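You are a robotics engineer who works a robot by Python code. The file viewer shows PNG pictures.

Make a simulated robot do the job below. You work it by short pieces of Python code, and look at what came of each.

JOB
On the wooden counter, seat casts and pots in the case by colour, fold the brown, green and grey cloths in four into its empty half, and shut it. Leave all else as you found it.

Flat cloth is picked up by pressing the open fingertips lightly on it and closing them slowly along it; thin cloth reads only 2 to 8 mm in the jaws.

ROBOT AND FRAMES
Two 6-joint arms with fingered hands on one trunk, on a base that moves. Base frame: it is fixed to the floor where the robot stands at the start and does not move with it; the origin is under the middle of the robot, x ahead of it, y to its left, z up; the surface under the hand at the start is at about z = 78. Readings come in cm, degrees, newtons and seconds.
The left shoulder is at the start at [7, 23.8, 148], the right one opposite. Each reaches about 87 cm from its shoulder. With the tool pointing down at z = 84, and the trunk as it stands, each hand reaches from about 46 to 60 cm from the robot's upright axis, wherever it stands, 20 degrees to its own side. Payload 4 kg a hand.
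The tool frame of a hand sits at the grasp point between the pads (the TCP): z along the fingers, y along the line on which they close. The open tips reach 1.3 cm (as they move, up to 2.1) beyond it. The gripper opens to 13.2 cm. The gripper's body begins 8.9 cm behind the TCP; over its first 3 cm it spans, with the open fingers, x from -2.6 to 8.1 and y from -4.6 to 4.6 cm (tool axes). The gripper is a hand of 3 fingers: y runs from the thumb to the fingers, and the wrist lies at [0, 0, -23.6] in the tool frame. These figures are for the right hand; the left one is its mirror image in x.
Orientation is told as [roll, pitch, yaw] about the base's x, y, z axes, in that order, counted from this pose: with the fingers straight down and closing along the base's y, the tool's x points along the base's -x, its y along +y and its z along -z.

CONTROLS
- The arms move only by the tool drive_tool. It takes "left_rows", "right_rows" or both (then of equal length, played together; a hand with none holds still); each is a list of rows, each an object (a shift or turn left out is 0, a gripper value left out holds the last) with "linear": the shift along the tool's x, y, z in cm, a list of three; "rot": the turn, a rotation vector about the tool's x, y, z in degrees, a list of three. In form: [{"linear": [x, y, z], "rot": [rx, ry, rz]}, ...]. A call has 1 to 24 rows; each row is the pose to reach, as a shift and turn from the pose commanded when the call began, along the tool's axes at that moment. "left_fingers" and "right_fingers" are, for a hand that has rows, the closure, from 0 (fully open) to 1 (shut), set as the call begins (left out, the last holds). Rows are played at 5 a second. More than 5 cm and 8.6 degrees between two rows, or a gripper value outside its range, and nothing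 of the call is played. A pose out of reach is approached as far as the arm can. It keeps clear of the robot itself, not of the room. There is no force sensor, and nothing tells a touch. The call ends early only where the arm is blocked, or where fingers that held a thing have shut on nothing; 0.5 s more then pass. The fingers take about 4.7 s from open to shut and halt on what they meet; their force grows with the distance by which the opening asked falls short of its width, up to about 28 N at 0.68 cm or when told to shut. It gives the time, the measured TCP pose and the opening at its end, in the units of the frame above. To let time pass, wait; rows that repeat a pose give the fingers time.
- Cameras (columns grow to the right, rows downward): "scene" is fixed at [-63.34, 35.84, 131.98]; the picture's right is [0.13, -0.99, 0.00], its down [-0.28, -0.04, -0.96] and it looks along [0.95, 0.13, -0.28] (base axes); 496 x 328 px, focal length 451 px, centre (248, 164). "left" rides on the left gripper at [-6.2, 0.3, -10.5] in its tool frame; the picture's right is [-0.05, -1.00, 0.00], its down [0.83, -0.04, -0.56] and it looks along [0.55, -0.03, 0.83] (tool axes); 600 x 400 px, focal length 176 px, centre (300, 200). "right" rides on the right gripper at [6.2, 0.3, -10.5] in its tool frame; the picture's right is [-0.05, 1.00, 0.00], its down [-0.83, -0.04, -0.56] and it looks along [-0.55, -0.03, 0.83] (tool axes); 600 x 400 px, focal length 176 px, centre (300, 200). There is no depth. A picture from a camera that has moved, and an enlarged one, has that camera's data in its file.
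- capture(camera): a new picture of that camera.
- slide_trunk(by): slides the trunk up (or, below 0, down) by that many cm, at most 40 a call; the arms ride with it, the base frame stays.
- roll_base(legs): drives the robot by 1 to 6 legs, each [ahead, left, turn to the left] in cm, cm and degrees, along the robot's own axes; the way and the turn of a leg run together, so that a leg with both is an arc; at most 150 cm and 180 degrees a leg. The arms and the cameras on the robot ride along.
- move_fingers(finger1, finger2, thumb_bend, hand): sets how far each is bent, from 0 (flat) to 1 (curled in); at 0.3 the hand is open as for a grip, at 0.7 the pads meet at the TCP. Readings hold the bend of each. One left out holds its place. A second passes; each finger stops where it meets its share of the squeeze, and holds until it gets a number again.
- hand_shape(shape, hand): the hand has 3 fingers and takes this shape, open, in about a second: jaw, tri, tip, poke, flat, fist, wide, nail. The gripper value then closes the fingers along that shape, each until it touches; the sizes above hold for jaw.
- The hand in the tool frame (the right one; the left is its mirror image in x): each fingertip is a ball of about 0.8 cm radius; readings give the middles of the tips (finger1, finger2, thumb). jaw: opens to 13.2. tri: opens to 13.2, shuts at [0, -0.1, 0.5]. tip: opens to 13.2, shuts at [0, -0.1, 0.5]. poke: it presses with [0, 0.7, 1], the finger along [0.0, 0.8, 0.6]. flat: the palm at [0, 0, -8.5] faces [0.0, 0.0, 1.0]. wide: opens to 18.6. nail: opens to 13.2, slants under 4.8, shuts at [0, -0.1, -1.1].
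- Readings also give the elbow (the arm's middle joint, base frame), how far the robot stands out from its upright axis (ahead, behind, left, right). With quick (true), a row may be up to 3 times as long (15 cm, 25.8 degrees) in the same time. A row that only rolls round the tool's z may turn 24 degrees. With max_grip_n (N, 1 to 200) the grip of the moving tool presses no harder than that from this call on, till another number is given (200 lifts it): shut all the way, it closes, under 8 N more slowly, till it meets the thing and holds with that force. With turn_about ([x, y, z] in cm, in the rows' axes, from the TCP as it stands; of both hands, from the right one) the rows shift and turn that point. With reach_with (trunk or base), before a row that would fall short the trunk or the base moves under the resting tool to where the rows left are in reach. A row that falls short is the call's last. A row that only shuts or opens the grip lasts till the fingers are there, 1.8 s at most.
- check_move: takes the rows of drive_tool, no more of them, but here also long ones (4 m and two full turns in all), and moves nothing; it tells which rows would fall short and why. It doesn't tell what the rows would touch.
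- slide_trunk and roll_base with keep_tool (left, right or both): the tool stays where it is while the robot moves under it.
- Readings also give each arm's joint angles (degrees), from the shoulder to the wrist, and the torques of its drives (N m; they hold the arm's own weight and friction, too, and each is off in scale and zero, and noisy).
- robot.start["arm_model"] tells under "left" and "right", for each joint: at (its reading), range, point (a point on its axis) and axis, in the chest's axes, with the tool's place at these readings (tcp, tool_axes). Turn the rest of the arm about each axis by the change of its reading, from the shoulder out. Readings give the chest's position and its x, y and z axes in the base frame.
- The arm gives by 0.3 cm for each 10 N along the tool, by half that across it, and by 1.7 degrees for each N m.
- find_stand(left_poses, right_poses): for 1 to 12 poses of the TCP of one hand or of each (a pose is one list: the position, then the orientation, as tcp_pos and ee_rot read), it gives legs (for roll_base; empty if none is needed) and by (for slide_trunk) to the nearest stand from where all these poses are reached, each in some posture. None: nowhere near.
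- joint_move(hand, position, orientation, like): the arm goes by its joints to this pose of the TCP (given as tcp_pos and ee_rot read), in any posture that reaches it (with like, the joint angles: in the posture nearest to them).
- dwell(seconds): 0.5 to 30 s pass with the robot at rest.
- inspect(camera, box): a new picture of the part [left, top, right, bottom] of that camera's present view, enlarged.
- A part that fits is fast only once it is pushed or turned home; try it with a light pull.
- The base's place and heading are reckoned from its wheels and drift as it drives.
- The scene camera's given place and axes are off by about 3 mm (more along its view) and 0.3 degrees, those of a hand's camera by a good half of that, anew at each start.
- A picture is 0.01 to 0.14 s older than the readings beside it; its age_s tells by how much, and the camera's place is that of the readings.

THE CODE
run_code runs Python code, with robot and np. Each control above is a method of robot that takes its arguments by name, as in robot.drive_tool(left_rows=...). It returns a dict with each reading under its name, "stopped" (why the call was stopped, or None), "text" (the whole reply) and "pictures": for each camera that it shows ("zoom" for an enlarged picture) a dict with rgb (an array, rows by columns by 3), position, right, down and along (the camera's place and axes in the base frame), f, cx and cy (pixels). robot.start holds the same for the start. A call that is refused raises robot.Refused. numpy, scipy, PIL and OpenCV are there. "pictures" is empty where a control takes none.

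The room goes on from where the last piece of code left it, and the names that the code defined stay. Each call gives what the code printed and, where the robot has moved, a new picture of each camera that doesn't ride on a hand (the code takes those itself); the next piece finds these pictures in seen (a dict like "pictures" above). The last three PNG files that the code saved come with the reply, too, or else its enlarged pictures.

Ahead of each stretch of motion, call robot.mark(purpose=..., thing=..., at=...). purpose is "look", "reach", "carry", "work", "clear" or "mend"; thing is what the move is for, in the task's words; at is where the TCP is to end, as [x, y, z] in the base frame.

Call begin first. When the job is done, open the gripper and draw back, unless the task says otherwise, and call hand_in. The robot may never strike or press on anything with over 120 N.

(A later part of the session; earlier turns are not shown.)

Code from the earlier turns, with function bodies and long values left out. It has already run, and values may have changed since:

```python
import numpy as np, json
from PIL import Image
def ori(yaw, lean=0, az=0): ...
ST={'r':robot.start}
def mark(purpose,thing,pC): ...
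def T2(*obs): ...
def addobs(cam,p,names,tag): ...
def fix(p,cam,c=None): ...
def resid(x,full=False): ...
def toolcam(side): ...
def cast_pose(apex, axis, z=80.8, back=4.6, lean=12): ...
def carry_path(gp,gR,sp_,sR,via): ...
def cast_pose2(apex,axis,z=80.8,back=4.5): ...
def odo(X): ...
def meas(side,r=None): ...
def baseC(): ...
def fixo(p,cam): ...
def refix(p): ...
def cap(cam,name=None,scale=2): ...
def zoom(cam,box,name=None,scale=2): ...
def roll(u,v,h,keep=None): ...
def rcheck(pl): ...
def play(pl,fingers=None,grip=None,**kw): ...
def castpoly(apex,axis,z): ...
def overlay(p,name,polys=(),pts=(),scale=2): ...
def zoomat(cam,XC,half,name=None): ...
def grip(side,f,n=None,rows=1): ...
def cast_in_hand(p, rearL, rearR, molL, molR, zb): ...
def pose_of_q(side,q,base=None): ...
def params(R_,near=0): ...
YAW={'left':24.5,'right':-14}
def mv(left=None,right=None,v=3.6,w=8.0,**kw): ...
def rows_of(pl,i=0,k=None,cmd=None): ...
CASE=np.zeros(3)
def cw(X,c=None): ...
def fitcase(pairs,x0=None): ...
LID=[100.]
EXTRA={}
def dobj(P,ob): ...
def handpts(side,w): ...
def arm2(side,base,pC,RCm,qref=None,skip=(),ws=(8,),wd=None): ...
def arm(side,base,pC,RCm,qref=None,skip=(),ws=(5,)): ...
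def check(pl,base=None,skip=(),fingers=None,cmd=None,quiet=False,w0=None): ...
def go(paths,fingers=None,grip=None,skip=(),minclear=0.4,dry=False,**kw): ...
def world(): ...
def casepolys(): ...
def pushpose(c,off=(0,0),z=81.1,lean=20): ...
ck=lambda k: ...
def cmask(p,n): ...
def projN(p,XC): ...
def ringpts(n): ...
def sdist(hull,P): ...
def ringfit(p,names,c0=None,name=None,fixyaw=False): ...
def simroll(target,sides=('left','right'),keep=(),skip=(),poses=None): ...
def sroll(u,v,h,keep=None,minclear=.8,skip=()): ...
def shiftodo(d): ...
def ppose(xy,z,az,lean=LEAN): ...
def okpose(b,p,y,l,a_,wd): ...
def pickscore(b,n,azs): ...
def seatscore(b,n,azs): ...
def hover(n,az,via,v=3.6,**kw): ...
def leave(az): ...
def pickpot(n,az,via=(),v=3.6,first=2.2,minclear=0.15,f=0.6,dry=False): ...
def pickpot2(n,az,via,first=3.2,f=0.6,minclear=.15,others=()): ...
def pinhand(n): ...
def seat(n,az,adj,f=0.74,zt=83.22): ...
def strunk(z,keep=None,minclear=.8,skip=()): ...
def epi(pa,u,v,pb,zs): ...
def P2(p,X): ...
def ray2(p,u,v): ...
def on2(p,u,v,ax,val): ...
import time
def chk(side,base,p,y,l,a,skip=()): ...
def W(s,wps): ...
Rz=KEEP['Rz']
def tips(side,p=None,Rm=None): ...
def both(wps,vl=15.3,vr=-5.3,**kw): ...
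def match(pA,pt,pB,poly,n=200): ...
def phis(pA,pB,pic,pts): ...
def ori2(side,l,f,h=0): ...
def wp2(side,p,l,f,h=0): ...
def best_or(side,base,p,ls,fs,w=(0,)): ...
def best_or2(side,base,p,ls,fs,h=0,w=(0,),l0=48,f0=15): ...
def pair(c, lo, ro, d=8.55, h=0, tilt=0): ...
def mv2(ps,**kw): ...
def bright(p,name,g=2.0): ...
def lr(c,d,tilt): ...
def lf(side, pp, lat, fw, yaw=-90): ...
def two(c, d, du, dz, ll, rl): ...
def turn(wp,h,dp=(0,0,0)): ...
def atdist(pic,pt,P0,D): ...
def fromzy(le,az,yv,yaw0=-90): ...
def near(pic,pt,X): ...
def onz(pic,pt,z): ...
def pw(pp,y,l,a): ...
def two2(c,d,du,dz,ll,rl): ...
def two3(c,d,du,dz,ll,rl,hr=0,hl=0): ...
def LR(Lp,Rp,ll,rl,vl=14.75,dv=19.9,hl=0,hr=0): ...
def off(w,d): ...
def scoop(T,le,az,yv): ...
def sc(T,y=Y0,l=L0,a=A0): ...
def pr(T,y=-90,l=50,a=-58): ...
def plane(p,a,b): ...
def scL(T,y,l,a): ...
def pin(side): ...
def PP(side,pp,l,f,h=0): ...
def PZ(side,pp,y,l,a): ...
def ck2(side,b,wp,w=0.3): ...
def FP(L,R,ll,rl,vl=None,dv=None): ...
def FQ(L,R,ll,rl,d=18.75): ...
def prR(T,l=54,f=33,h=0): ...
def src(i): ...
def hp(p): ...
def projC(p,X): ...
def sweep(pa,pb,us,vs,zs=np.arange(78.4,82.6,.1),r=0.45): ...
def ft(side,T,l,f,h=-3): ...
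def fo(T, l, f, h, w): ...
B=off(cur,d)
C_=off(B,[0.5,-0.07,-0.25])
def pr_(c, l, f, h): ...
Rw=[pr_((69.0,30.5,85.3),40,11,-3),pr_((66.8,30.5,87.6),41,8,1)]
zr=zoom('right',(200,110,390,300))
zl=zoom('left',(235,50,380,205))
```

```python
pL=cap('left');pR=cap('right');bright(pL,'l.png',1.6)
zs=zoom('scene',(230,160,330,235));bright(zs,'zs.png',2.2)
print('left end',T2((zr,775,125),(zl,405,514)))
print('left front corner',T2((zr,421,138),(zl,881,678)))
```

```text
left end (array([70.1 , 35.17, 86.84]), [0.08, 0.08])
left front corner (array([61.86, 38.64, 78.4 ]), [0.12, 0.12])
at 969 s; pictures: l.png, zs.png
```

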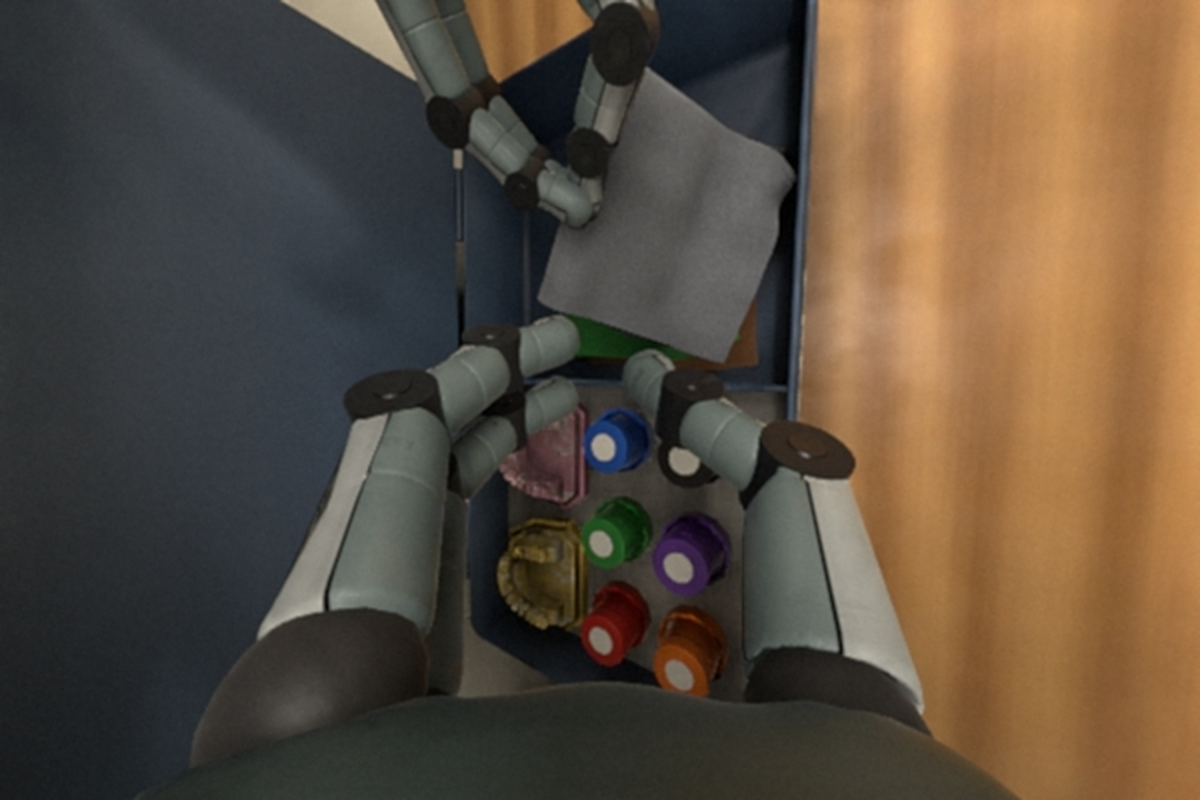

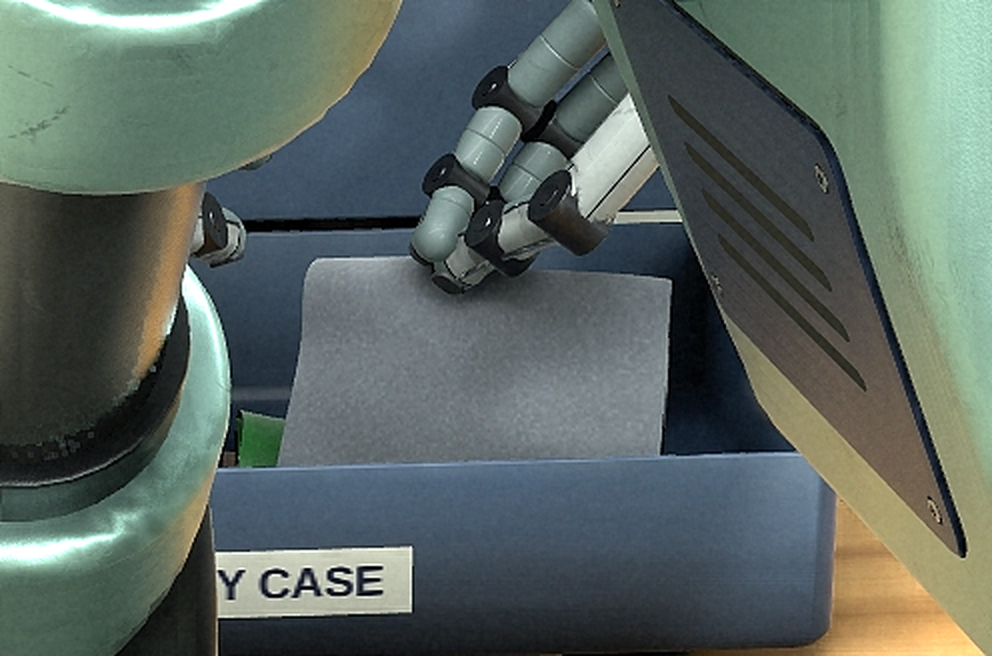

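```python
Er,e=T2((zr,538,733),(zs,670,280));El,e2=T2((zr,770,120),(zl,405,514),(zs,315,262));print(Er,e,El,e2)
dirv=El-Er;print(np.linalg.norm(dirv),np.degrees(np.arctan2(dirv[0],dirv[1])),'mid',(El+Er)/2)
dt=meas('right')[1].T@dirv/np.linalg.norm(dirv)
b=baseC()
for c in ((70,30.5,85.5),(72,30.5,82.5),(72.8,30.3,80.8)):
  for l,f,h in ((40,14,15),(40,20,15),(40,26,15),(40,20,22),(40,26,22),(40,32,22),(45,26,22),(35,26,22)):
    d=ori2('right',l,f,h)@dt
    print(c,l,f,h,'skew',round(np.degrees(np.arctan2(d[0],d[1]))),'tilt',round(np.degrees(np.arcsin(d[2]))),ck2('right',b,pr_(c,l,f,h),0.3))
```

```text
[65.42 24.34 87.62] [0.05, 0.05] [70.02 35.34 86.91] [0.06, 0.2, 0.23]
11.942943523269294 22.691950727477366 mid [67.72 29.84 87.27]
(70, 30.5, 85.5) 40 14 15 skew 9 tilt -2 None
(70, 30.5, 85.5) 40 20 15 skew 9 tilt 1 (-9.1, 'shelf', 0.89, 'fore')
(70, 30.5, 85.5) 40 26 15 skew 9 tilt 3 (13.7, 'cright', 5.12, 'th2')
(70, 30.5, 85.5) 40 20 22 skew 2 tilt 1 None
(70, 30.5, 85.5) 40 26 22 skew 2 tilt 3 None
(70, 30.5, 85.5) 40 32 22 skew 2 tilt 6 (9.4, 'cright', 4.24, 'th2')
(70, 30.5, 85.5) 45 26 22 skew 0 tilt 7 None
(70, 30.5, 85.5) 35 26 22 skew 4 tilt -1 (6.3, 'led', 4.0, 'fore')
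(72, 30.5, 82.5) 40 14 15 skew 9 tilt -2 None
(72, 30.5, 82.5) 40 20 15 skew 9 tilt 1 None
(72, 30.5, 82.5) 40 26 15 skew 9 tilt 3 None
(72, 30.5, 82.5) 40 20 22 skew 2 tilt 1 None
(72, 30.5, 82.5) 40 26 22 skew 2 tilt 3 None
(72, 30.5, 82.5) 40 32 22 skew 2 tilt 6 None
(72, 30.5, 82.5) 45 26 22 skew 0 tilt 7 None
(72, 30.5, 82.5) 35 26 22 skew 4 tilt -1 None
(72.8, 30.3, 80.8) 40 14 15 skew 9 tilt -2 None
(72.8, 30.3, 80.8) 40 20 15 skew 9 tilt 1 None
(72.8, 30.3, 80.8) 40 26 15 skew 9 tilt 3 None
(72.8, 30.3, 80.8) 40 20 22 skew 2 tilt 1 None
(72.8, 30.3, 80.8) 40 26 22 skew 2 tilt 3 None
(72.8, 30.3, 80.8) 40 32 22 skew 2 tilt 6 None
(72.8, 30.3, 80.8) 45 26 22 skew 0 tilt 7 None
(72.8, 30.3, 80.8) 35 26 22 skew 4 tilt -1 None
at 969 s; pictures: none, as the robot has not moved
```

```python
PO=np.array([-0.55,0.05,0.58])
def prr(c,l,f,ro,h=0):
    R_=ori2('right',l,f,h)@Rz(-ro);y,le,az=params(R_,-90+h+ro);return (np.array(c,float)-R_@PO,y,le,az)
def info(c,l,f,ro,bb=None):
    w=prr(c,l,f,ro);d=ori(*w[1:])@dt
    return round(np.degrees(np.arctan2(d[0],d[1]))),round(np.degrees(np.arcsin(d[2]))),ck2('right',b if bb is None else bb,w,0.3)
print('pinch now',meas('right')[0]+meas('right')[1]@PO)
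for c in ((70,30.5,85.5),(72,30.5,82.5),(72.6,30.3,81)):
  for l,f,ro in ((38,14,26),(38,20,26),(38,26,26),(34,20,26),(34,26,26),(42,26,26),(38,30,26)):
    print(c,l,f,ro,info(c,l,f,ro),'| base+3',info(c,l,f,ro,(b[0]+3,b[1],b[2],b[3]))[2])
```

```text
pinch now [66.82 30.49 87.76]
(70, 30.5, 85.5) 38 14 26 (6, -4, (11.8, 'cright', 5.17, 'th2')) | base+3 (6.5, 'cright', 5.17, 'th2')
(70, 30.5, 85.5) 38 20 26 (6, -3, (9.5, 'cright', 4.9, 'th2')) | base+3 (1.7, 'cright', 4.9, 'th2')
(70, 30.5, 85.5) 38 26 26 (6, -3, (4.8, 'cright', 4.66, 'th2')) | base+3 (-2.9, 'cright', 4.66, 'th2')
(70, 30.5, 85.5) 34 20 26 (8, -7, (6.4, 'cright', 5.28, 'th2')) | base+3 (-1.7, 'cright', 5.28, 'th2')
(70, 30.5, 85.5) 34 26 26 (8, -6, (1.3, 'cright', 5.02, 'th2')) | base+3 (-6.7, 'cright', 5.02, 'th2')
(70, 30.5, 85.5) 42 26 26 (5, 1, (8.4, 'cright', 4.25, 'th2')) | base+3 (1.0, 'cright', 4.25, 'th2')
(70, 30.5, 85.5) 38 30 26 (7, -2, (2.0, 'cright', 4.48, 'th2')) | base+3 (-5.9, 'cright', 4.48, 'th2')
(72, 30.5, 82.5) 38 14 26 (6, -4, None) | base+3 (11.7, 'cfloor', 3.09, 'th0')
(72, 30.5, 82.5) 38 20 26 (6, -3, (9.3, 'cfloor', 2.97, 'th0')) | base+3 (7.8, 'cfloor', 2.97, 'th0')
(72, 30.5, 82.5) 38 26 26 (6, -3, (11.4, 'cright', 2.63, 'palm')) | base+3 (3.3, 'cright', 2.63, 'palm')
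(72, 30.5, 82.5) 34 20 26 (8, -7, (10.8, 'cfloor', 2.97, 'th0')) | base+3 (4.6, 'cfloor', 2.97, 'th0')
(72, 30.5, 82.5) 34 26 26 (8, -6, (8.1, 'cfloor', 2.86, 'th0')) | base+3 (-0.3, 'cfloor', 2.86, 'th0')
(72, 30.5, 82.5) 42 26 26 (5, 1, (13.0, 'cright', 1.94, 'palm')) | base+3 (6.9, 'cright', 1.94, 'palm')
(72, 30.5, 82.5) 38 30 26 (7, -2, (8.4, 'cright', 2.26, 'palm')) | base+3 (0.6, 'cright', 2.26, 'palm')
(72.6, 30.3, 81) 38 14 26 (6, -4, None) | base+3 (10.8, 'cfloor', 1.59, 'th0')
(72.6, 30.3, 81) 38 20 26 (6, -3, (-9.3, 'cfloor', 1.47, 'th0')) | base+3 (10.4, 'cfloor', 1.47, 'th0')
(72.6, 30.3, 81) 38 26 26 (6, -3, (12.2, 'cright', 1.23, 'palm')) | base+3 (5.8, 'cright', 1.23, 'palm')
(72.6, 30.3, 81) 34 20 26 (8, -7, (-1.6, 'cfloor', 1.47, 'th0')) | base+3 (7.2, 'cfloor', 1.47, 'th0')
(72.6, 30.3, 81) 34 26 26 (8, -6, (10.7, 'cfloor', 1.36, 'th0')) | base+3 (2.3, 'cfloor', 1.36, 'th0')
(72.6, 30.3, 81) 42 26 26 (5, 1, (8.1, 'cright', 0.51, 'palm')) | base+3 (9.4, 'cright', 0.51, 'palm')
(72.6, 30.3, 81) 38 30 26 (7, -2, (11.2, 'cright', 0.89, 'palm')) | base+3 (3.1, 'cright', 0.89, 'palm')
at 969 s; pictures: none, as the robot has not moved
```

```python
Rw=[prr((68.3,30.6,87.2),40,11,14),prr((70.4,30.9,85.4),39,16,27),prr((72,31.1,83.0),38,22,29)]
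mark('mend','grey cloth',(72.5,31.2,81.5))
r=mv(right=Rw,v=1.1,w=6,minclear=0.3)
time.sleep(0.3)
print(tips('right'),ST['r']['right_fingertips'])
pR=cap('right');bright(pR,'r.png',1.7);zl=zoom('left',(235,50,380,205));bright(zl,'zl.png',1.6)
```

```text
right 10 rows; [] margin (11.4, 10, array([ 51., -12.,   0.,  36.,  28., -60., -31.])) dq 6 end [ 51. -12.   0.  36.  28. -60. -31.]
t 971.4 stopped None base [ -0.5  20.6   7.1 122.7]
  right [71.38 31.15 83.63] z [ 0.3   0.62 -0.73] y [0.7  0.38 0.61] w 0.0 q [49.8, -11.5, 0.0, 38.3, 28.2, -61.6, -30.2] err [-0.05  0.05  0.06]
[[70.39 32.07 83.54]
 [72.86 30.94 83.  ]
 [71.26 31.26 83.11]] [[1.25, -0.4, 0.34], [-1.31, 0.57, 0.77], [-0.02, -0.36, 0.41]]
at 971 s; pictures: scene, r.png, zl.png
```

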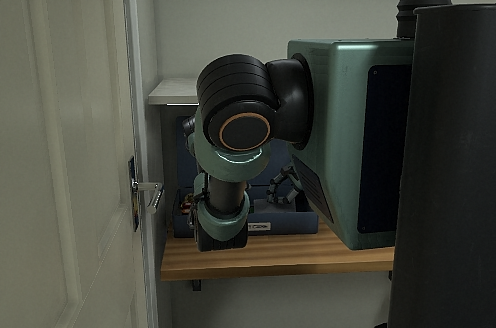

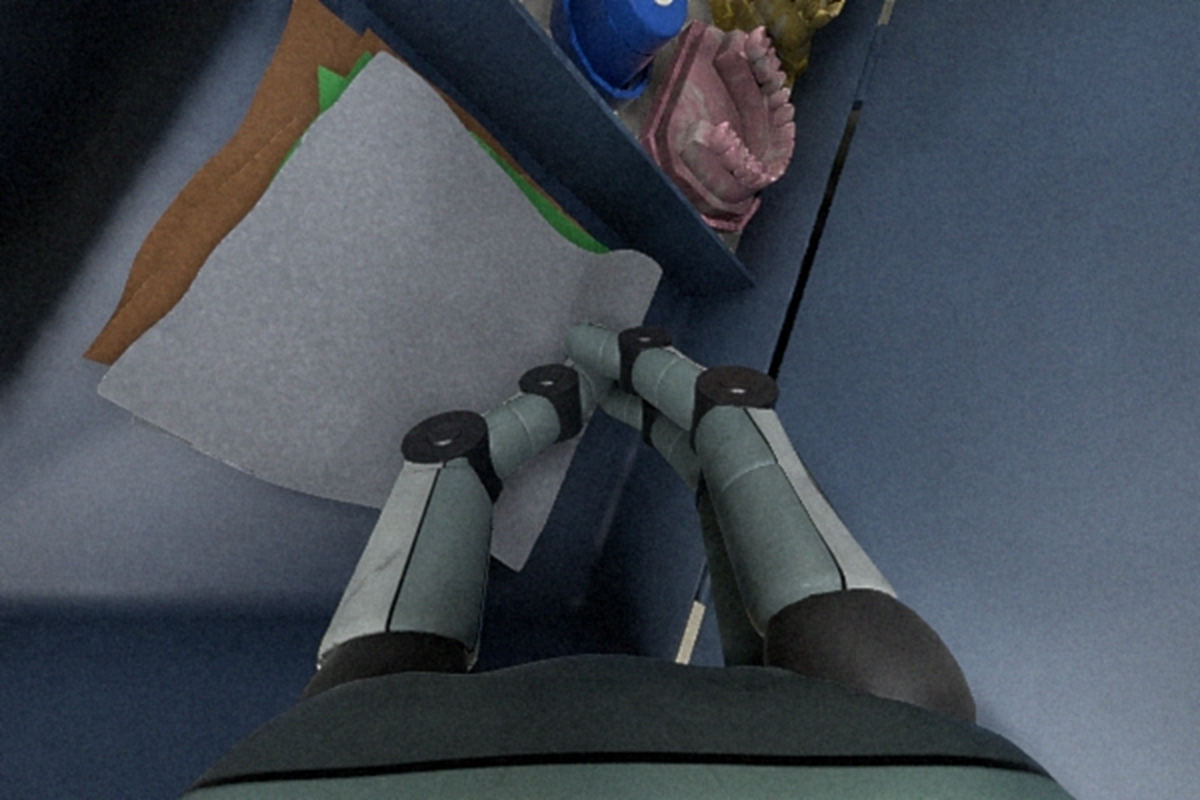

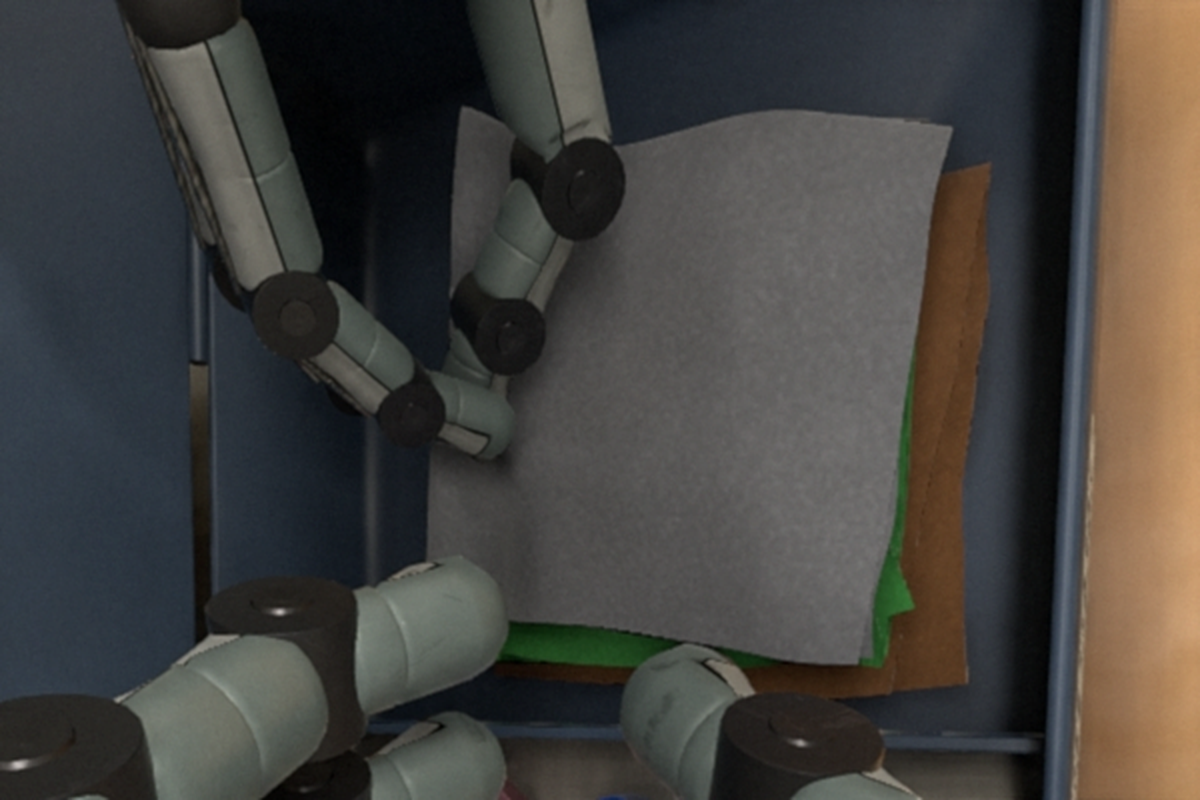

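```python
A=prr((72.9,31.1,81.7),37.5,26,29)
r=mv(right=[A],v=0.6,minclear=0.3)
if r:
    mark('clear','grey cloth',(70.5,28.5,88))
    grip('right',1-1.3/13.2)
    r=mv(right=[off(A,(0.25,-0.1,1.3)),prr((72.6,30.2,85),38,24,22),prr((70.5,27.5,89),38,22,8)],v=[0.8,1.6,2.2],minclear=0.3)
    pR=cap('right');bright(pR,'r.png',1.7);zl=zoom('left',(235,50,380,205));bright(zl,'zl.png',1.6)
```

```text
right 4 rows; [('cfloor', 2.12, 'th0', 4), ('cright', 2.28, 'palm', 4), ('counter', 2.52, 'th0', 4)] margin (10.6, 4, array([ 51., -12.,   0.,  33.,  29., -54., -35.])) dq 7 end [ 51. -12.   0.  33.  29. -54. -35.]
t 972.7 stopped None base [ -0.5  20.6   7.1 122.7]
  right [72.33 31.12 82.33] z [ 0.35  0.61 -0.71] y [0.65 0.38 0.65] w 0.0 q [49.9, -11.5, 0.0, 34.9, 28.9, -55.6, -34.6] err [0.03 0.01 0.1 ]
t 973.6 right w 1.38 tips [[1.22, 1.42, 0.53], [-1.11, 1.54, 0.52], [-0.02, -1.76, 0.37]] pos [72.31 31.13 82.33]
right 7 rows; [('cfloor', 1.89, 'th0', 1), ('counter', 2.29, 'th0', 1), ('cright', 2.44, 'palm', 1)] margin (11.1, 1, array([ 51., -12.,   0.,  33.,  29., -55., -35.])) dq 8 end [ 44. -10.   0.  59.  27. -77.  -3.]
t 975.5 stopped None base [ -0.5  20.6   7.1 122.7]
  right [69.93 27.53 89.85] z [ 0.29  0.62 -0.73] y [0.89 0.11 0.45] w 1.32 q [43.8, -9.7, 0.0, 61.1, 26.5, -77.7, -2.9] err [-0.16 -0.04  0.17]
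at 975 s; pictures: scene, r.png, zl.png
```

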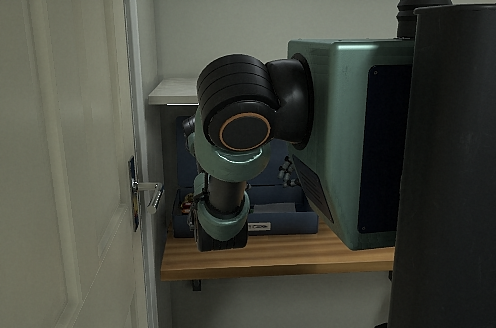

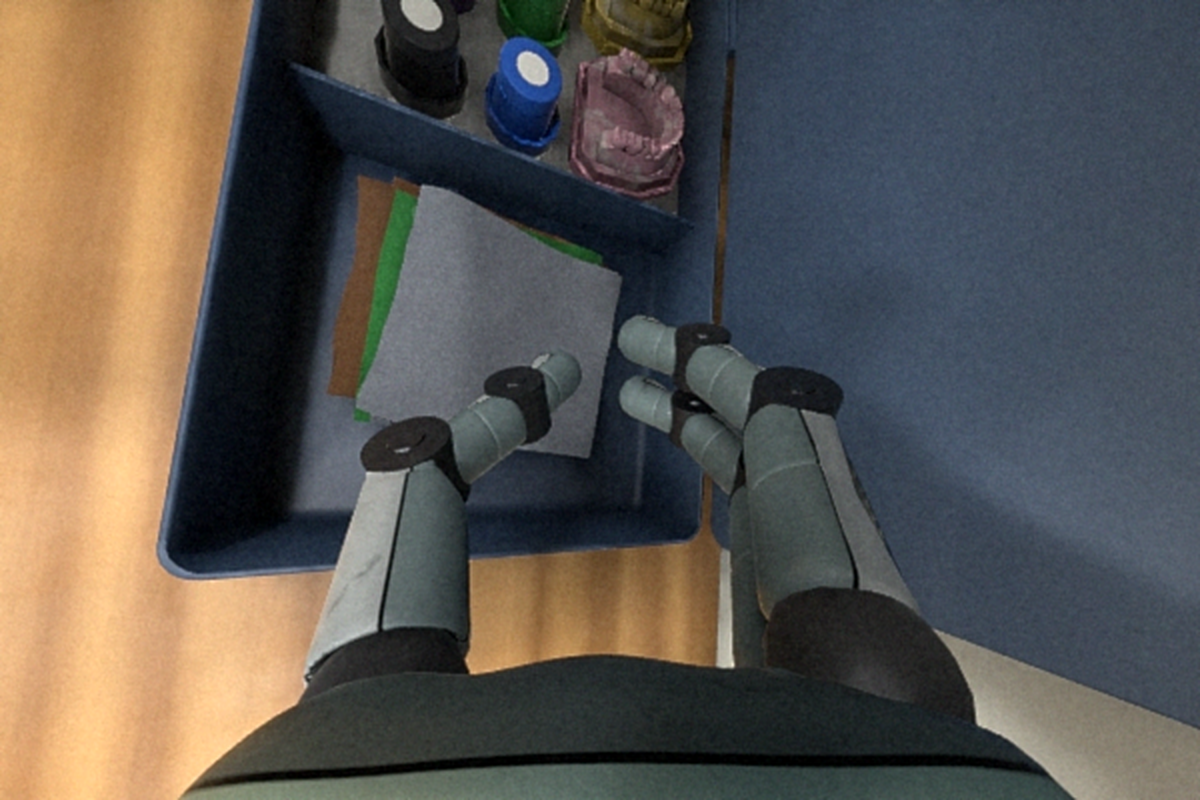

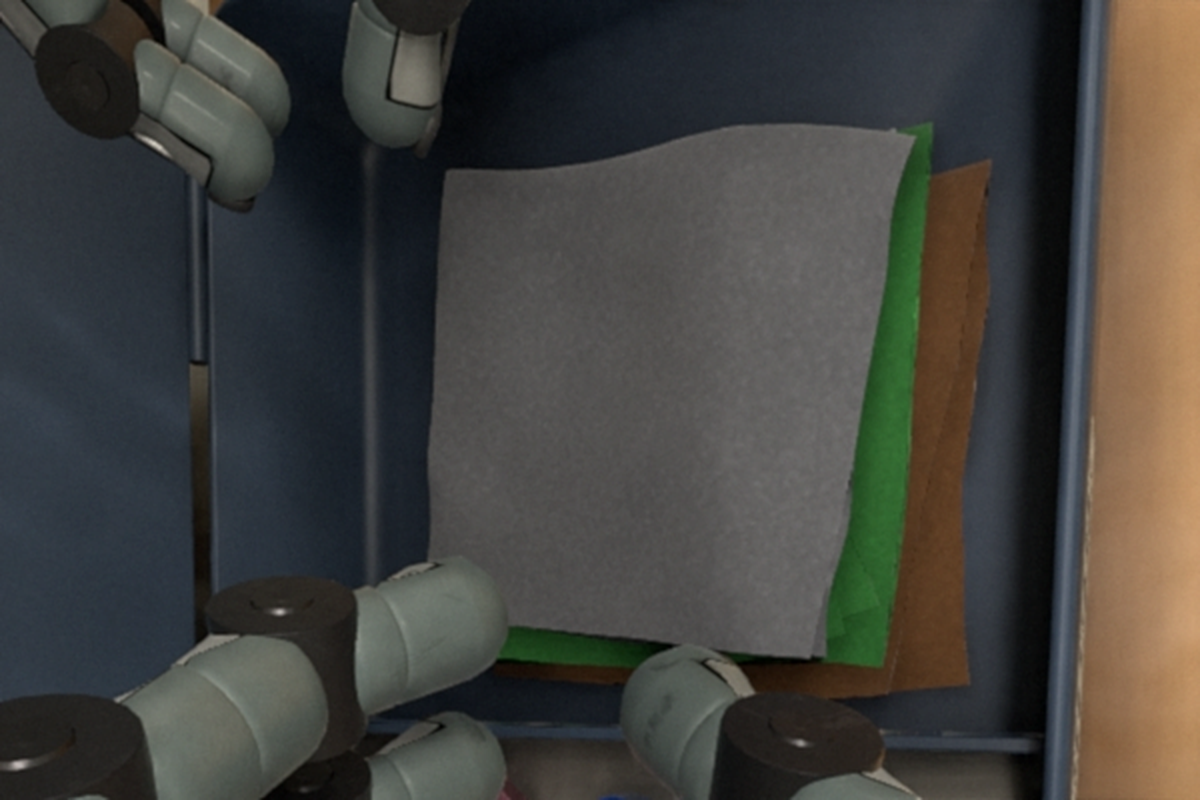

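```python
zl=zoom('left',(230,185,400,360));bright(zl,'zl.png',1.8)
pL=cap('left');overlay(pL,'l.png',polys=casepolys())
zs=zoom('scene',(160,95,340,245));bright(zs,'zs.png',2.2)
print(LID,EXTRA)
```

```text
[100.0] {'navy': ([51, -20, 118], [79, 4.2, 121.3])}
at 975 s; pictures: zl.png, l.png, zs.png
```

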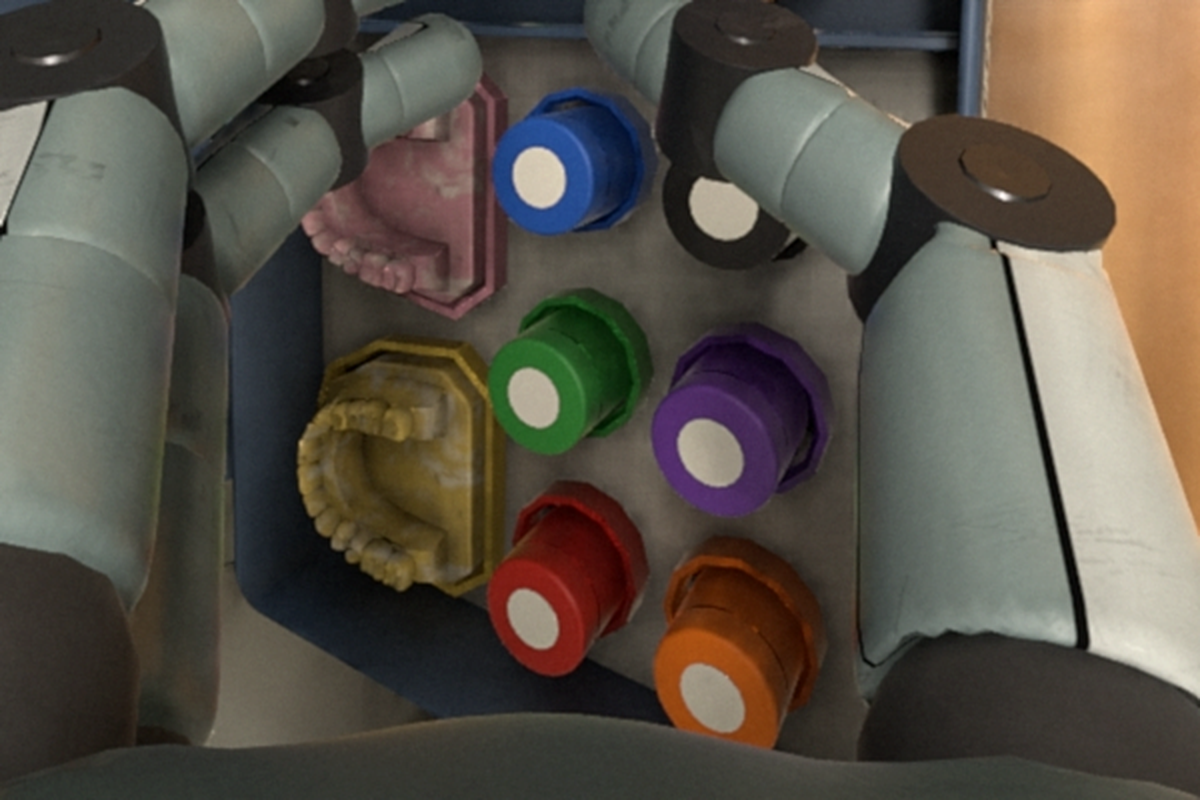

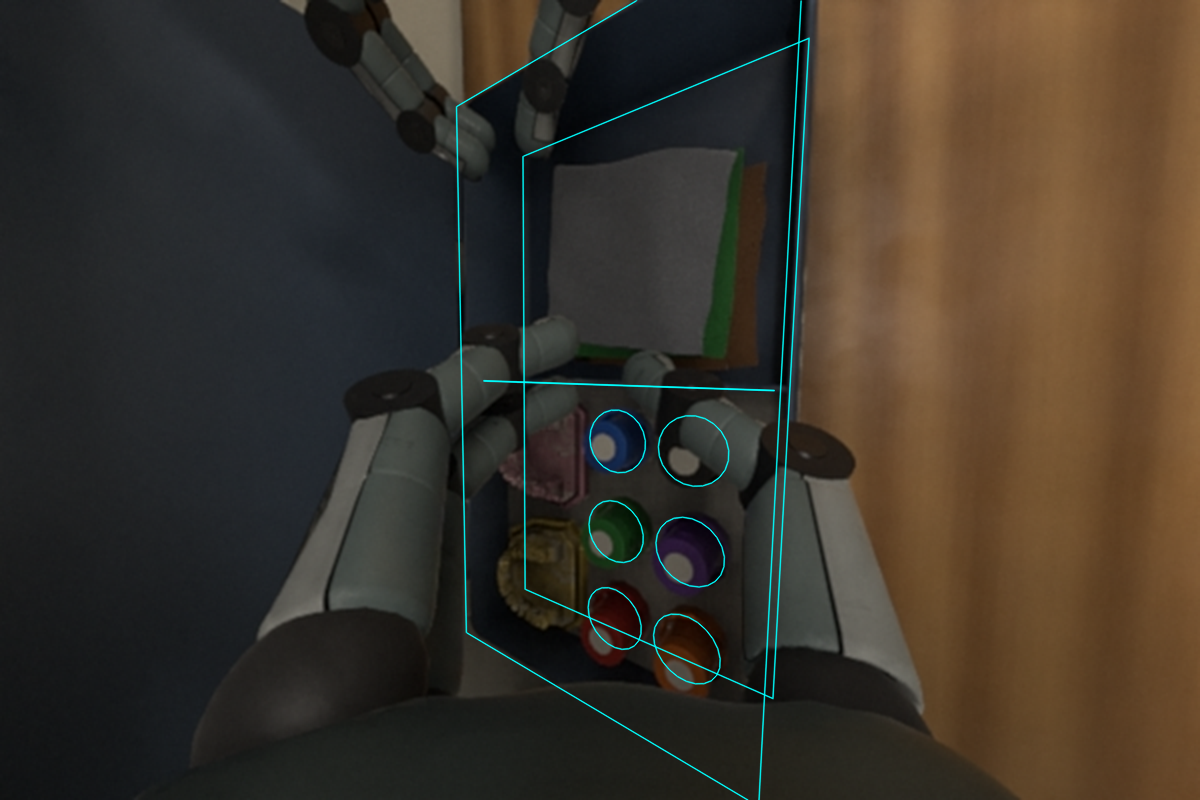

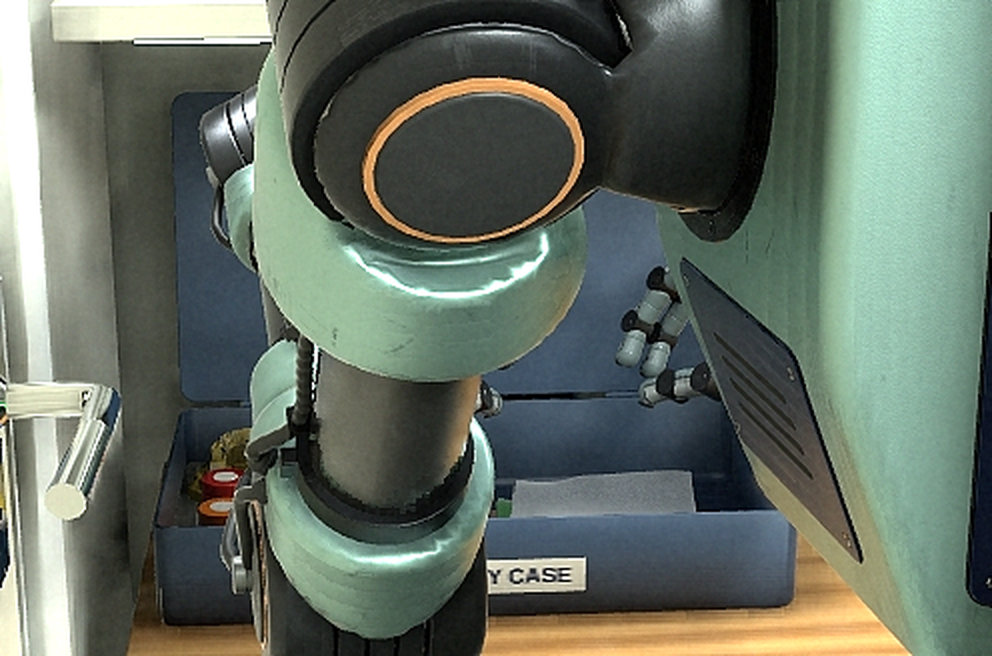

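```python
s0=fixo(robot.start['pictures']['scene'],'scene')
im=np.clip(s0['rgb'][90:250,150:350].astype(float)*2.2,0,255).astype(np.uint8);Image.fromarray(im).resize((1200,960),Image.LANCZOS).save('s0.png')
def lidpt(a,r,v,t=0): # angle, radius, v, offset along the outer normal
    a=np.radians(a);return cw([80.3-r*np.cos(a)+t*np.sin(a),v,85+r*np.sin(a)+t*np.cos(a)])
def lidpoly(a): return np.array([lidpt(a,r,v) for r,v in ((0,20.7),(22,20.7),(22,37.6),(24,37.6),(24,43.6),(22,43.6),(22,60.6),(0,60.6))])
pR=cap('right');pL=cap('left')
overlay(pR,'r.png',polys=[lidpoly(100),lidpoly(105)]);overlay(pL,'l.png',polys=[lidpoly(100),lidpoly(105)])
print(CASE,[ (k,np.round(v[2],1),np.round(v[3],1)) for k,v in world().items()])
```

```text
[-0.42 -0.4  -0.8 ] [('shelf', array([  48.3, -150. ,  116. ]), array([ 88. ,  62.3, 118. ])), ('lwall', array([-100. ,   63.6,    0. ]), array([100.,  80., 250.])), ('bwall', array([  87., -100.,    0.]), array([100., 100., 250.])), ('counter', array([ 41.6, -22. ,  75. ]), array([87., 62., 78.])), ('table', array([  18., -120.,   75.]), array([ 87. , -23. ,  78.5])), ('handle', array([ 19.,  57., 100.]), array([ 35. ,  64. , 104.5])), ('bracket', array([ 58., -27., 108.]), array([ 88., -21., 116.])), ('led', array([  49. , -150. ,  115.6]), array([ 52.5,  60. , 116.1])), ('navy', array([ 51., -20., 118.]), array([ 79. ,   4.2, 121.3])), ('cfront', array([58.4, 20.8, 78. ]), array([58.8, 60.6, 84.8])), ('cback', array([79.7, 20.7, 78. ]), array([80.1, 60.6, 84.8])), ('cleft', array([58.4, 60.2, 78. ]), array([81. , 60.6, 84.8])), ('cright', array([58.4, 20.6, 78. ]), array([80.1, 21. , 84.8])), ('divider', array([58.4, 40.1, 78. ]), array([80. , 40.6, 83. ])), ('insert', array([58.4, 40.6, 78. ]), array([81. , 60.6, 81.9])), ('cfloor', array([58.4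, 20.8, 78. ]), array([81. , 60.6, 78.4])), ('lid', array([-22. , -19.9,  -0.3]), array([ 0. , 19.9,  0.3])), ('pot_red', np.float64(1.6), array([80.9, 84.2])), ('pot_black', np.float64(1.6), array([80.9, 84.2])), ('pot_orange', np.float64(1.6), array([80.9, 84.2])), ('pot_green', np.float64(1.6), array([80.9, 84.2])), ('pot_blue', np.float64(1.6), array([80.9, 84.2])), ('pot_purple', np.float64(1.6), array([80.9, 84.2])), ('cast_pink', array([72.6, 42.6, 80.9]), array([78.4, 48.6, 84.2])), ('cast_yellow', array([72.6, 52.2, 80.9]), array([78.4, 58.2, 84.2]))]
at 975 s; pictures: s0.png, r.png, l.png
```

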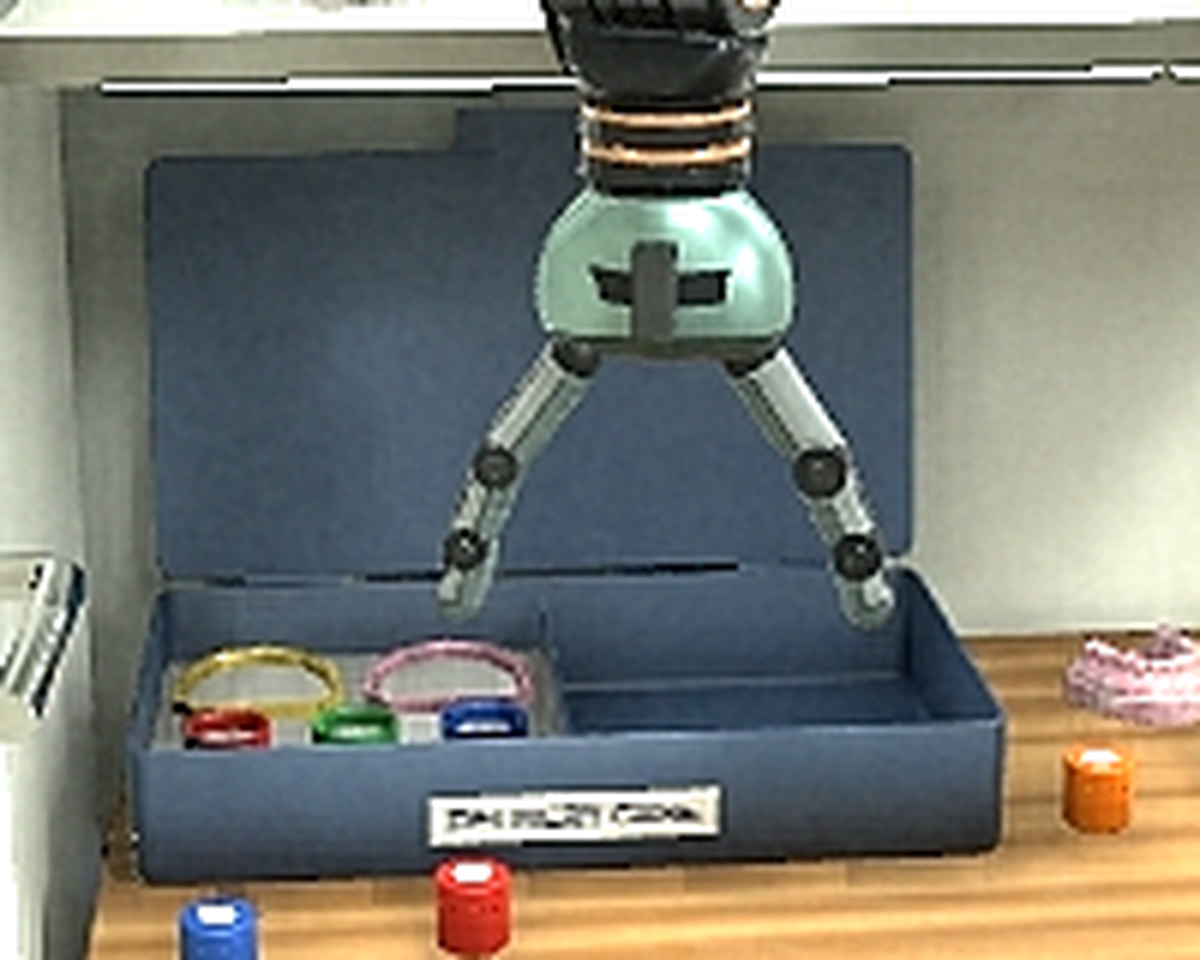

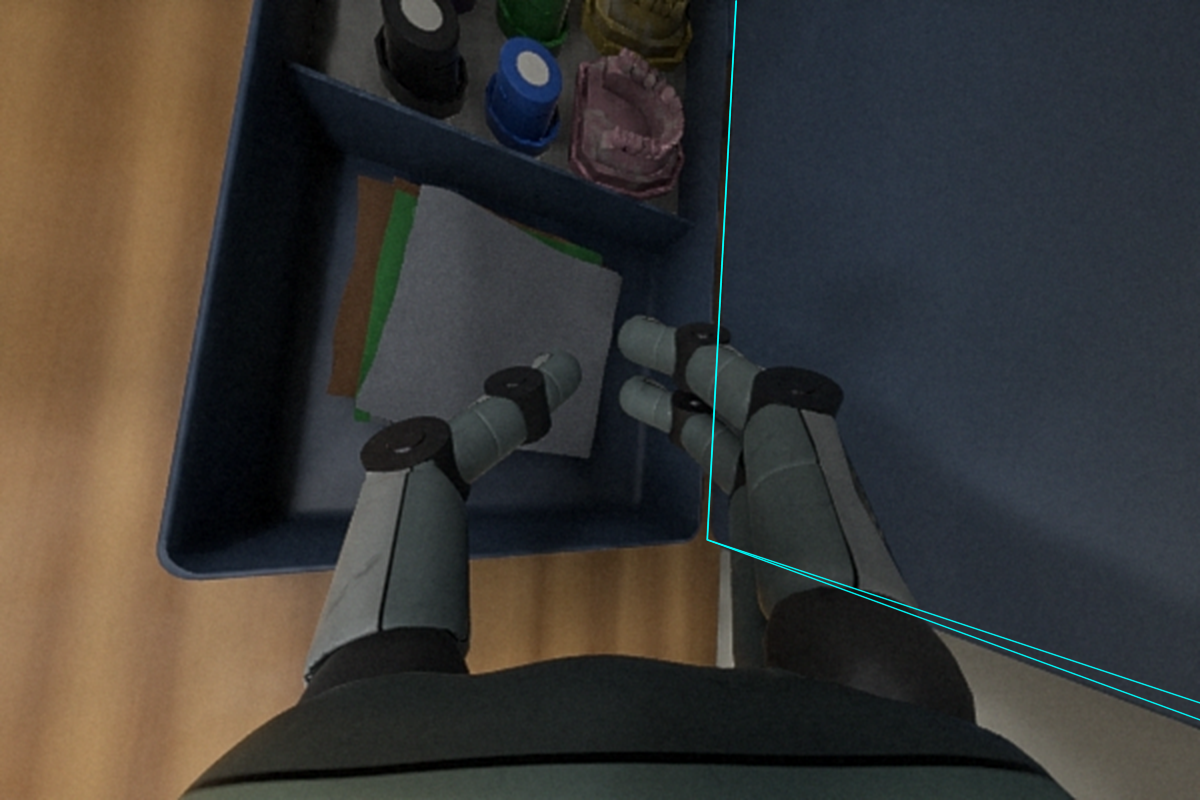

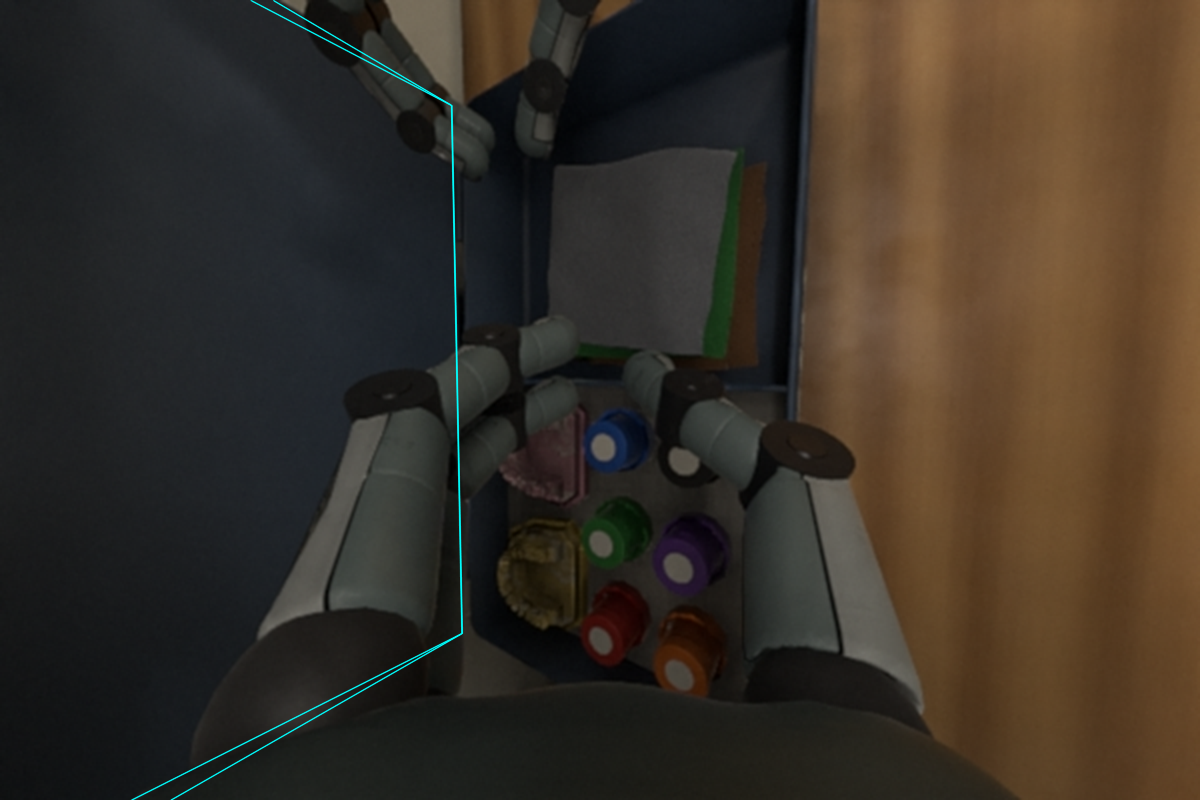

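```python
def lidframe(a):
    a=np.radians(a);Rc=Rz(CASE[2])
    return Rc@np.array([-np.cos(a),0,np.sin(a)]),Rc@np.array([0,1.,0]),Rc@np.array([np.sin(a),0,np.cos(a)])
def cage(a,phi,psi,w,r=18.5,ins=1.3,dn=0,dv=0,y0=-90):
    er,ev,n=lidframe(a);ph,ps_=np.radians([phi,psi]);t=np.cos(ps_)*ev-np.sin(ps_)*er
    z=np.cos(ph)*t+np.sin(ph)*n;y=-np.sin(ph)*t+np.cos(ph)*n;R_=np.column_stack([np.cross(y,z),y,z])
    D=1.7+w;c=lidpt(a,r,20.7+ins+D/2*abs(np.sin(ph))*np.cos(ps_)+1.2*abs(np.sin(ps_))*.5+dv,dn)
    return (c-0.45*z,*params(R_,y0))
def ev(a,wp,w,bb=None,skip=()):
    LID[0]=a;o=arm2('right',baseC() if bb is None else bb,wp[0],ori(*wp[1:]),ws=(w,),skip=skip);LID[0]=100.
    if o is None: return None
    ks=sorted(o[2].items(),key=lambda x:x[1][0])[:3]
    return o[1],o[0].astype(int).tolist(),ks
for a,phi,psi,w in ((100,45,0,3),(100,50,0,3.5),(100,45,8,3),(85,38,8,3),(70,28,16,2.5),(55,15,22,2),(40,0,28,2),(25,-15,30,2),(15,-28,30,2),(7,-40,28,2.5)):
    wp=cage(a,phi,psi,w);print(a,phi,psi,np.round(wp[0],1),np.round(wp[1:]),ev(a,wp,w))
```

```text
100 45 0 [ 82.5  22.8 103.3] [-142.   83.   45.] (21.4, [48, -2, 0, 53, 65, -40, 32], [('lid', (0.19, 'f0')), ('bwall', (1.49, 'f0')), ('shelf', (3.22, 'cam'))])
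100 50 0 [ 82.5  23.1 103.3] [-147.   82.   40.] (19.0, [45, -4, 0, 58, 55, -36, 40], [('lid', (0.01, 'f0')), ('bwall', (1.48, 'f0')), ('shelf', (3.11, 'cam'))])
100 45 8 [ 82.5  22.8 103.3] [-136.   77.   45.] (21.2, [50, -2, 0, 53, 55, -45, 35], [('lid', (0.05, 'f0')), ('bwall', (1.45, 'f0')), ('shelf', (2.22, 'cam'))])
85 38 8 [ 77.7  22.6 103.5] [-121.   87.   51.] (22.9, [39, 0, 0, 65, 71, -46, 14], [('lid', (0.45, 'f0')), ('shelf', (3.75, 'cam')), ('bwall', (6.23, 'f0'))])
70 28 16 [ 73.1  22.3 102.4] [-97.  86.  57.] (25.1, [34, 2, 0, 73, 74, -54, -2], [('lid', (0.73, 'th0')), ('shelf', (5.2, 'cam')), ('led', (8.52, 'fore'))])
55 15 22 [ 68.8  21.9 100.2] [-76.  81.  64.] (27.1, [30, 4, 0, 78, 74, -63, -14], [('lid', (0.67, 'th0')), ('shelf', (7.5, 'cam')), ('led', (8.64, 'fore'))])
40 0 28 [65.3 21.5 97. ] [-59.  72.  67.] (27.2, [26, 4, 0, 85, 65, -71, -23], [('lid', (0.75, 'th0')), ('shelf', (7.24, 'wrist')), ('led', (7.51, 'wrist'))])
25 -15 30 [62.7 22.  93. ] [-46.  64.  68.] (23.9, [23, 2, 0, 89, 56, -76, -33], [('lid', (0.67, 'f0')), ('cright', (5.82, 'th0')), ('cfront', (6.35, 'th1'))])
15 -28 30 [61.6 22.4 90. ] [-38.  55.  67.] (16.9, [23, -2, 0, 89, 45, -81, -39], [('lid', (0.28, 'th0')), ('cright', (2.97, 'th0')), ('cfront', (3.58, 'th0'))])
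7 -40 28 [61.1 22.9 87.6] [-32.  47.  67.] (9.4, [24, -6, 0, 88, 34, -85, -45], [('lid', (-0.16, 'th0')), ('cright', (0.59, 'th0')), ('cfront', (1.44, 'th0'))])
at 975 s; pictures: none, as the robot has not moved
```

```python
for p,l,f in (((51,42,89),20,45),((50,42,89),15,50),((50,43,88),10,50),((51,41,88),20,40),((50,42,87),15,40),((49,42,90),15,55),((51,40,90),20,35)):
    wp=wp2('left',p,l,f,-3);o=arm2('left',baseC(),wp[0],ori(*wp[1:]),ws=(1.5,))
    print(p,l,f,o and (o[1],o[0].astype(int).tolist(),sorted(o[2].items(),key=lambda x:x[1][0])[:2]))
pre=cage(100,45,3,4.5,dv=-4.2,dn=-0.3)
print(pre,ev(100,pre,4.5))
Rw=[wp2('right',(70.5,22.5,94.5),48,36,2),(np.array([75.5,18.5,101.0]),-122,74,47),(pre[0]+[-2.0,-0.6,-0.2],*pre[1:])]
Lw=[wp2('left',(59.5,40,92.3),26,36,-3),wp2('left',(55,41,91.3),22,42,-3),wp2('left',(51,42,89.5),17,47,-3)]
print(YAW)
r=mv(left=Lw,right=Rw,v=3.0,fingers={'right':1-4.5/13.2},dry=True)
```

```text
(51, 42, 89) 20 45 (25.3, [2, 6, 0, 119, 32, -79, -10], [('handle', (1.55, 'wrist')), ('cfront', (6.26, 'f0'))])
(50, 42, 89) 15 50 (20.6, [-4, 2, 0, 123, 25, -73, -13], [('handle', (3.37, 'wrist')), ('cfront', (7.24, 'f0'))])
(50, 43, 88) 10 50 (14.6, [-5, -2, 0, 124, 18, -71, -14], [('handle', (4.37, 'wrist')), ('cfront', (6.77, 'f0'))])
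(51, 41, 88) 20 40 (21.7, [5, 2, 0, 117, 28, -85, -10], [('handle', (2.91, 'wrist')), ('cfront', (5.49, 'f0'))])
(50, 42, 87) 15 40 (17.6, [2, 0, 0, 119, 21, -84, -11], [('handle', (3.55, 'wrist')), ('cfront', (5.98, 'f0'))])
(49, 42, 90) 15 55 (17.4, [-8, 3, 0, 127, 27, -67, -15], [('handle', (3.31, 'wrist')), ('cfront', (8.79, 'f0'))])
(51, 40, 90) 20 35 (14.7, [10, -1, 0, 117, 24, -95, -7], [('handle', (4.48, 'fore')), ('cfront', (6.68, 'f0'))])
(array([ 82.19,  19.12, 103.34]), np.float64(-140.15261499615613), np.float64(80.8376382389011), np.float64(44.86481519727967)) (25.3, [46, 2, 0, 57, 64, -45, 34], [('bwall', (1.3, 'f0')), ('lid', (1.36, 'th0')), ('shelf', (2.78, 'cam'))])
{'left': np.float64(-101.44774454875949), 'right': np.float64(-74.34175065779272)}
left 12 rows; [('led', 1.48, 'wrist', 1), ('shelf', 1.88, 'wrist', 1), ('handle', 2.59, 'wrist', 12)] margin (22.4, 8, array([ 15.,   2.,   0., 109.,  31., -87.,  -9.])) dq 6 end [  1.   3.   0. 121.  27. -78. -11.]
right 12 rows; [('lid', 2.66, 'f0', 11), ('shelf', 2.98, 'cam', 12)] margin (14.3, 1, array([ 43.,  -9.,   0.,  61.,  29., -77.,  -4.])) dq 8 end [ 42.   3.   0.  65.  62. -46.  38.]
at 975 s; pictures: scene
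```

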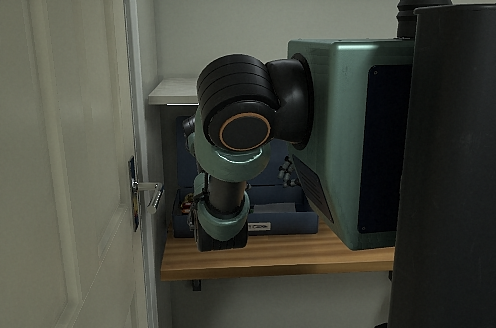

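```python
Lw=[wp2('left',(59.5,39.7,92.0),25,36,-3),wp2('left',(55,40.5,91.0),20,42,-3),wp2('left',(51,41.5,89.0),15,47,-3)]
mark('reach','case lid',Rw[-1][0])
r=mv(left=Lw,right=Rw,v=3.0,fingers={'right':1-4.5/13.2},minclear=1.0)
print(tips('right'),ST['r']['right_fingertips'])
pR=cap('right');pL=cap('left')
bright(pR,'r.png',1.7);bright(pL,'l.png',1.7)
```

```text
left 12 rows; [('led', 1.5, 'wrist', 1), ('shelf', 1.9, 'wrist', 1), ('handle', 2.94, 'elbow', 1)] margin (15.9, 12, array([ -0.,  -1.,   0., 121.,  22., -78., -13.])) dq 6 end [ -0.  -1.   0. 121.  22. -78. -13.]
right 12 rows; [('lid', 2.66, 'f0', 11), ('shelf', 2.98, 'cam', 12)] margin (14.3, 1, array([ 43.,  -9.,   0.,  61.,  29., -77.,  -4.])) dq 8 end [ 42.   3.   0.  65.  62. -46.  38.]
t 978.3 stopped None base [ -0.6  20.6   7.1 122.7]
  left [50.82 41.42 89.09] z [ 0.69 -0.29 -0.66] y [ 0.68 -0.03  0.73] w 1.48 q [-0.3, -1.6, 0.0, 122.1, 21.5, -78.2, -13.1] err [-0.18 -0.08  0.09]
  right [ 80.14  18.4  103.2 ] z [ 0.7   0.69 -0.16] y [ 0.69 -0.72 -0.09] w 4.47 q [41.4, 3.1, 0.0, 65.7, 61.1, -46.7, 39.2] err [-0.05 -0.12  0.06]
[[ 82.97  16.62 103.99]
 [ 82.37  16.44 101.62]
 [ 78.2   21.04 103.39]] [[1.18, 3.17, 0.62], [-1.26, 3.09, 0.45], [-0.02, -3.25, 0.44]]
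at 978 s; pictures: scene, r.png, l.png
```

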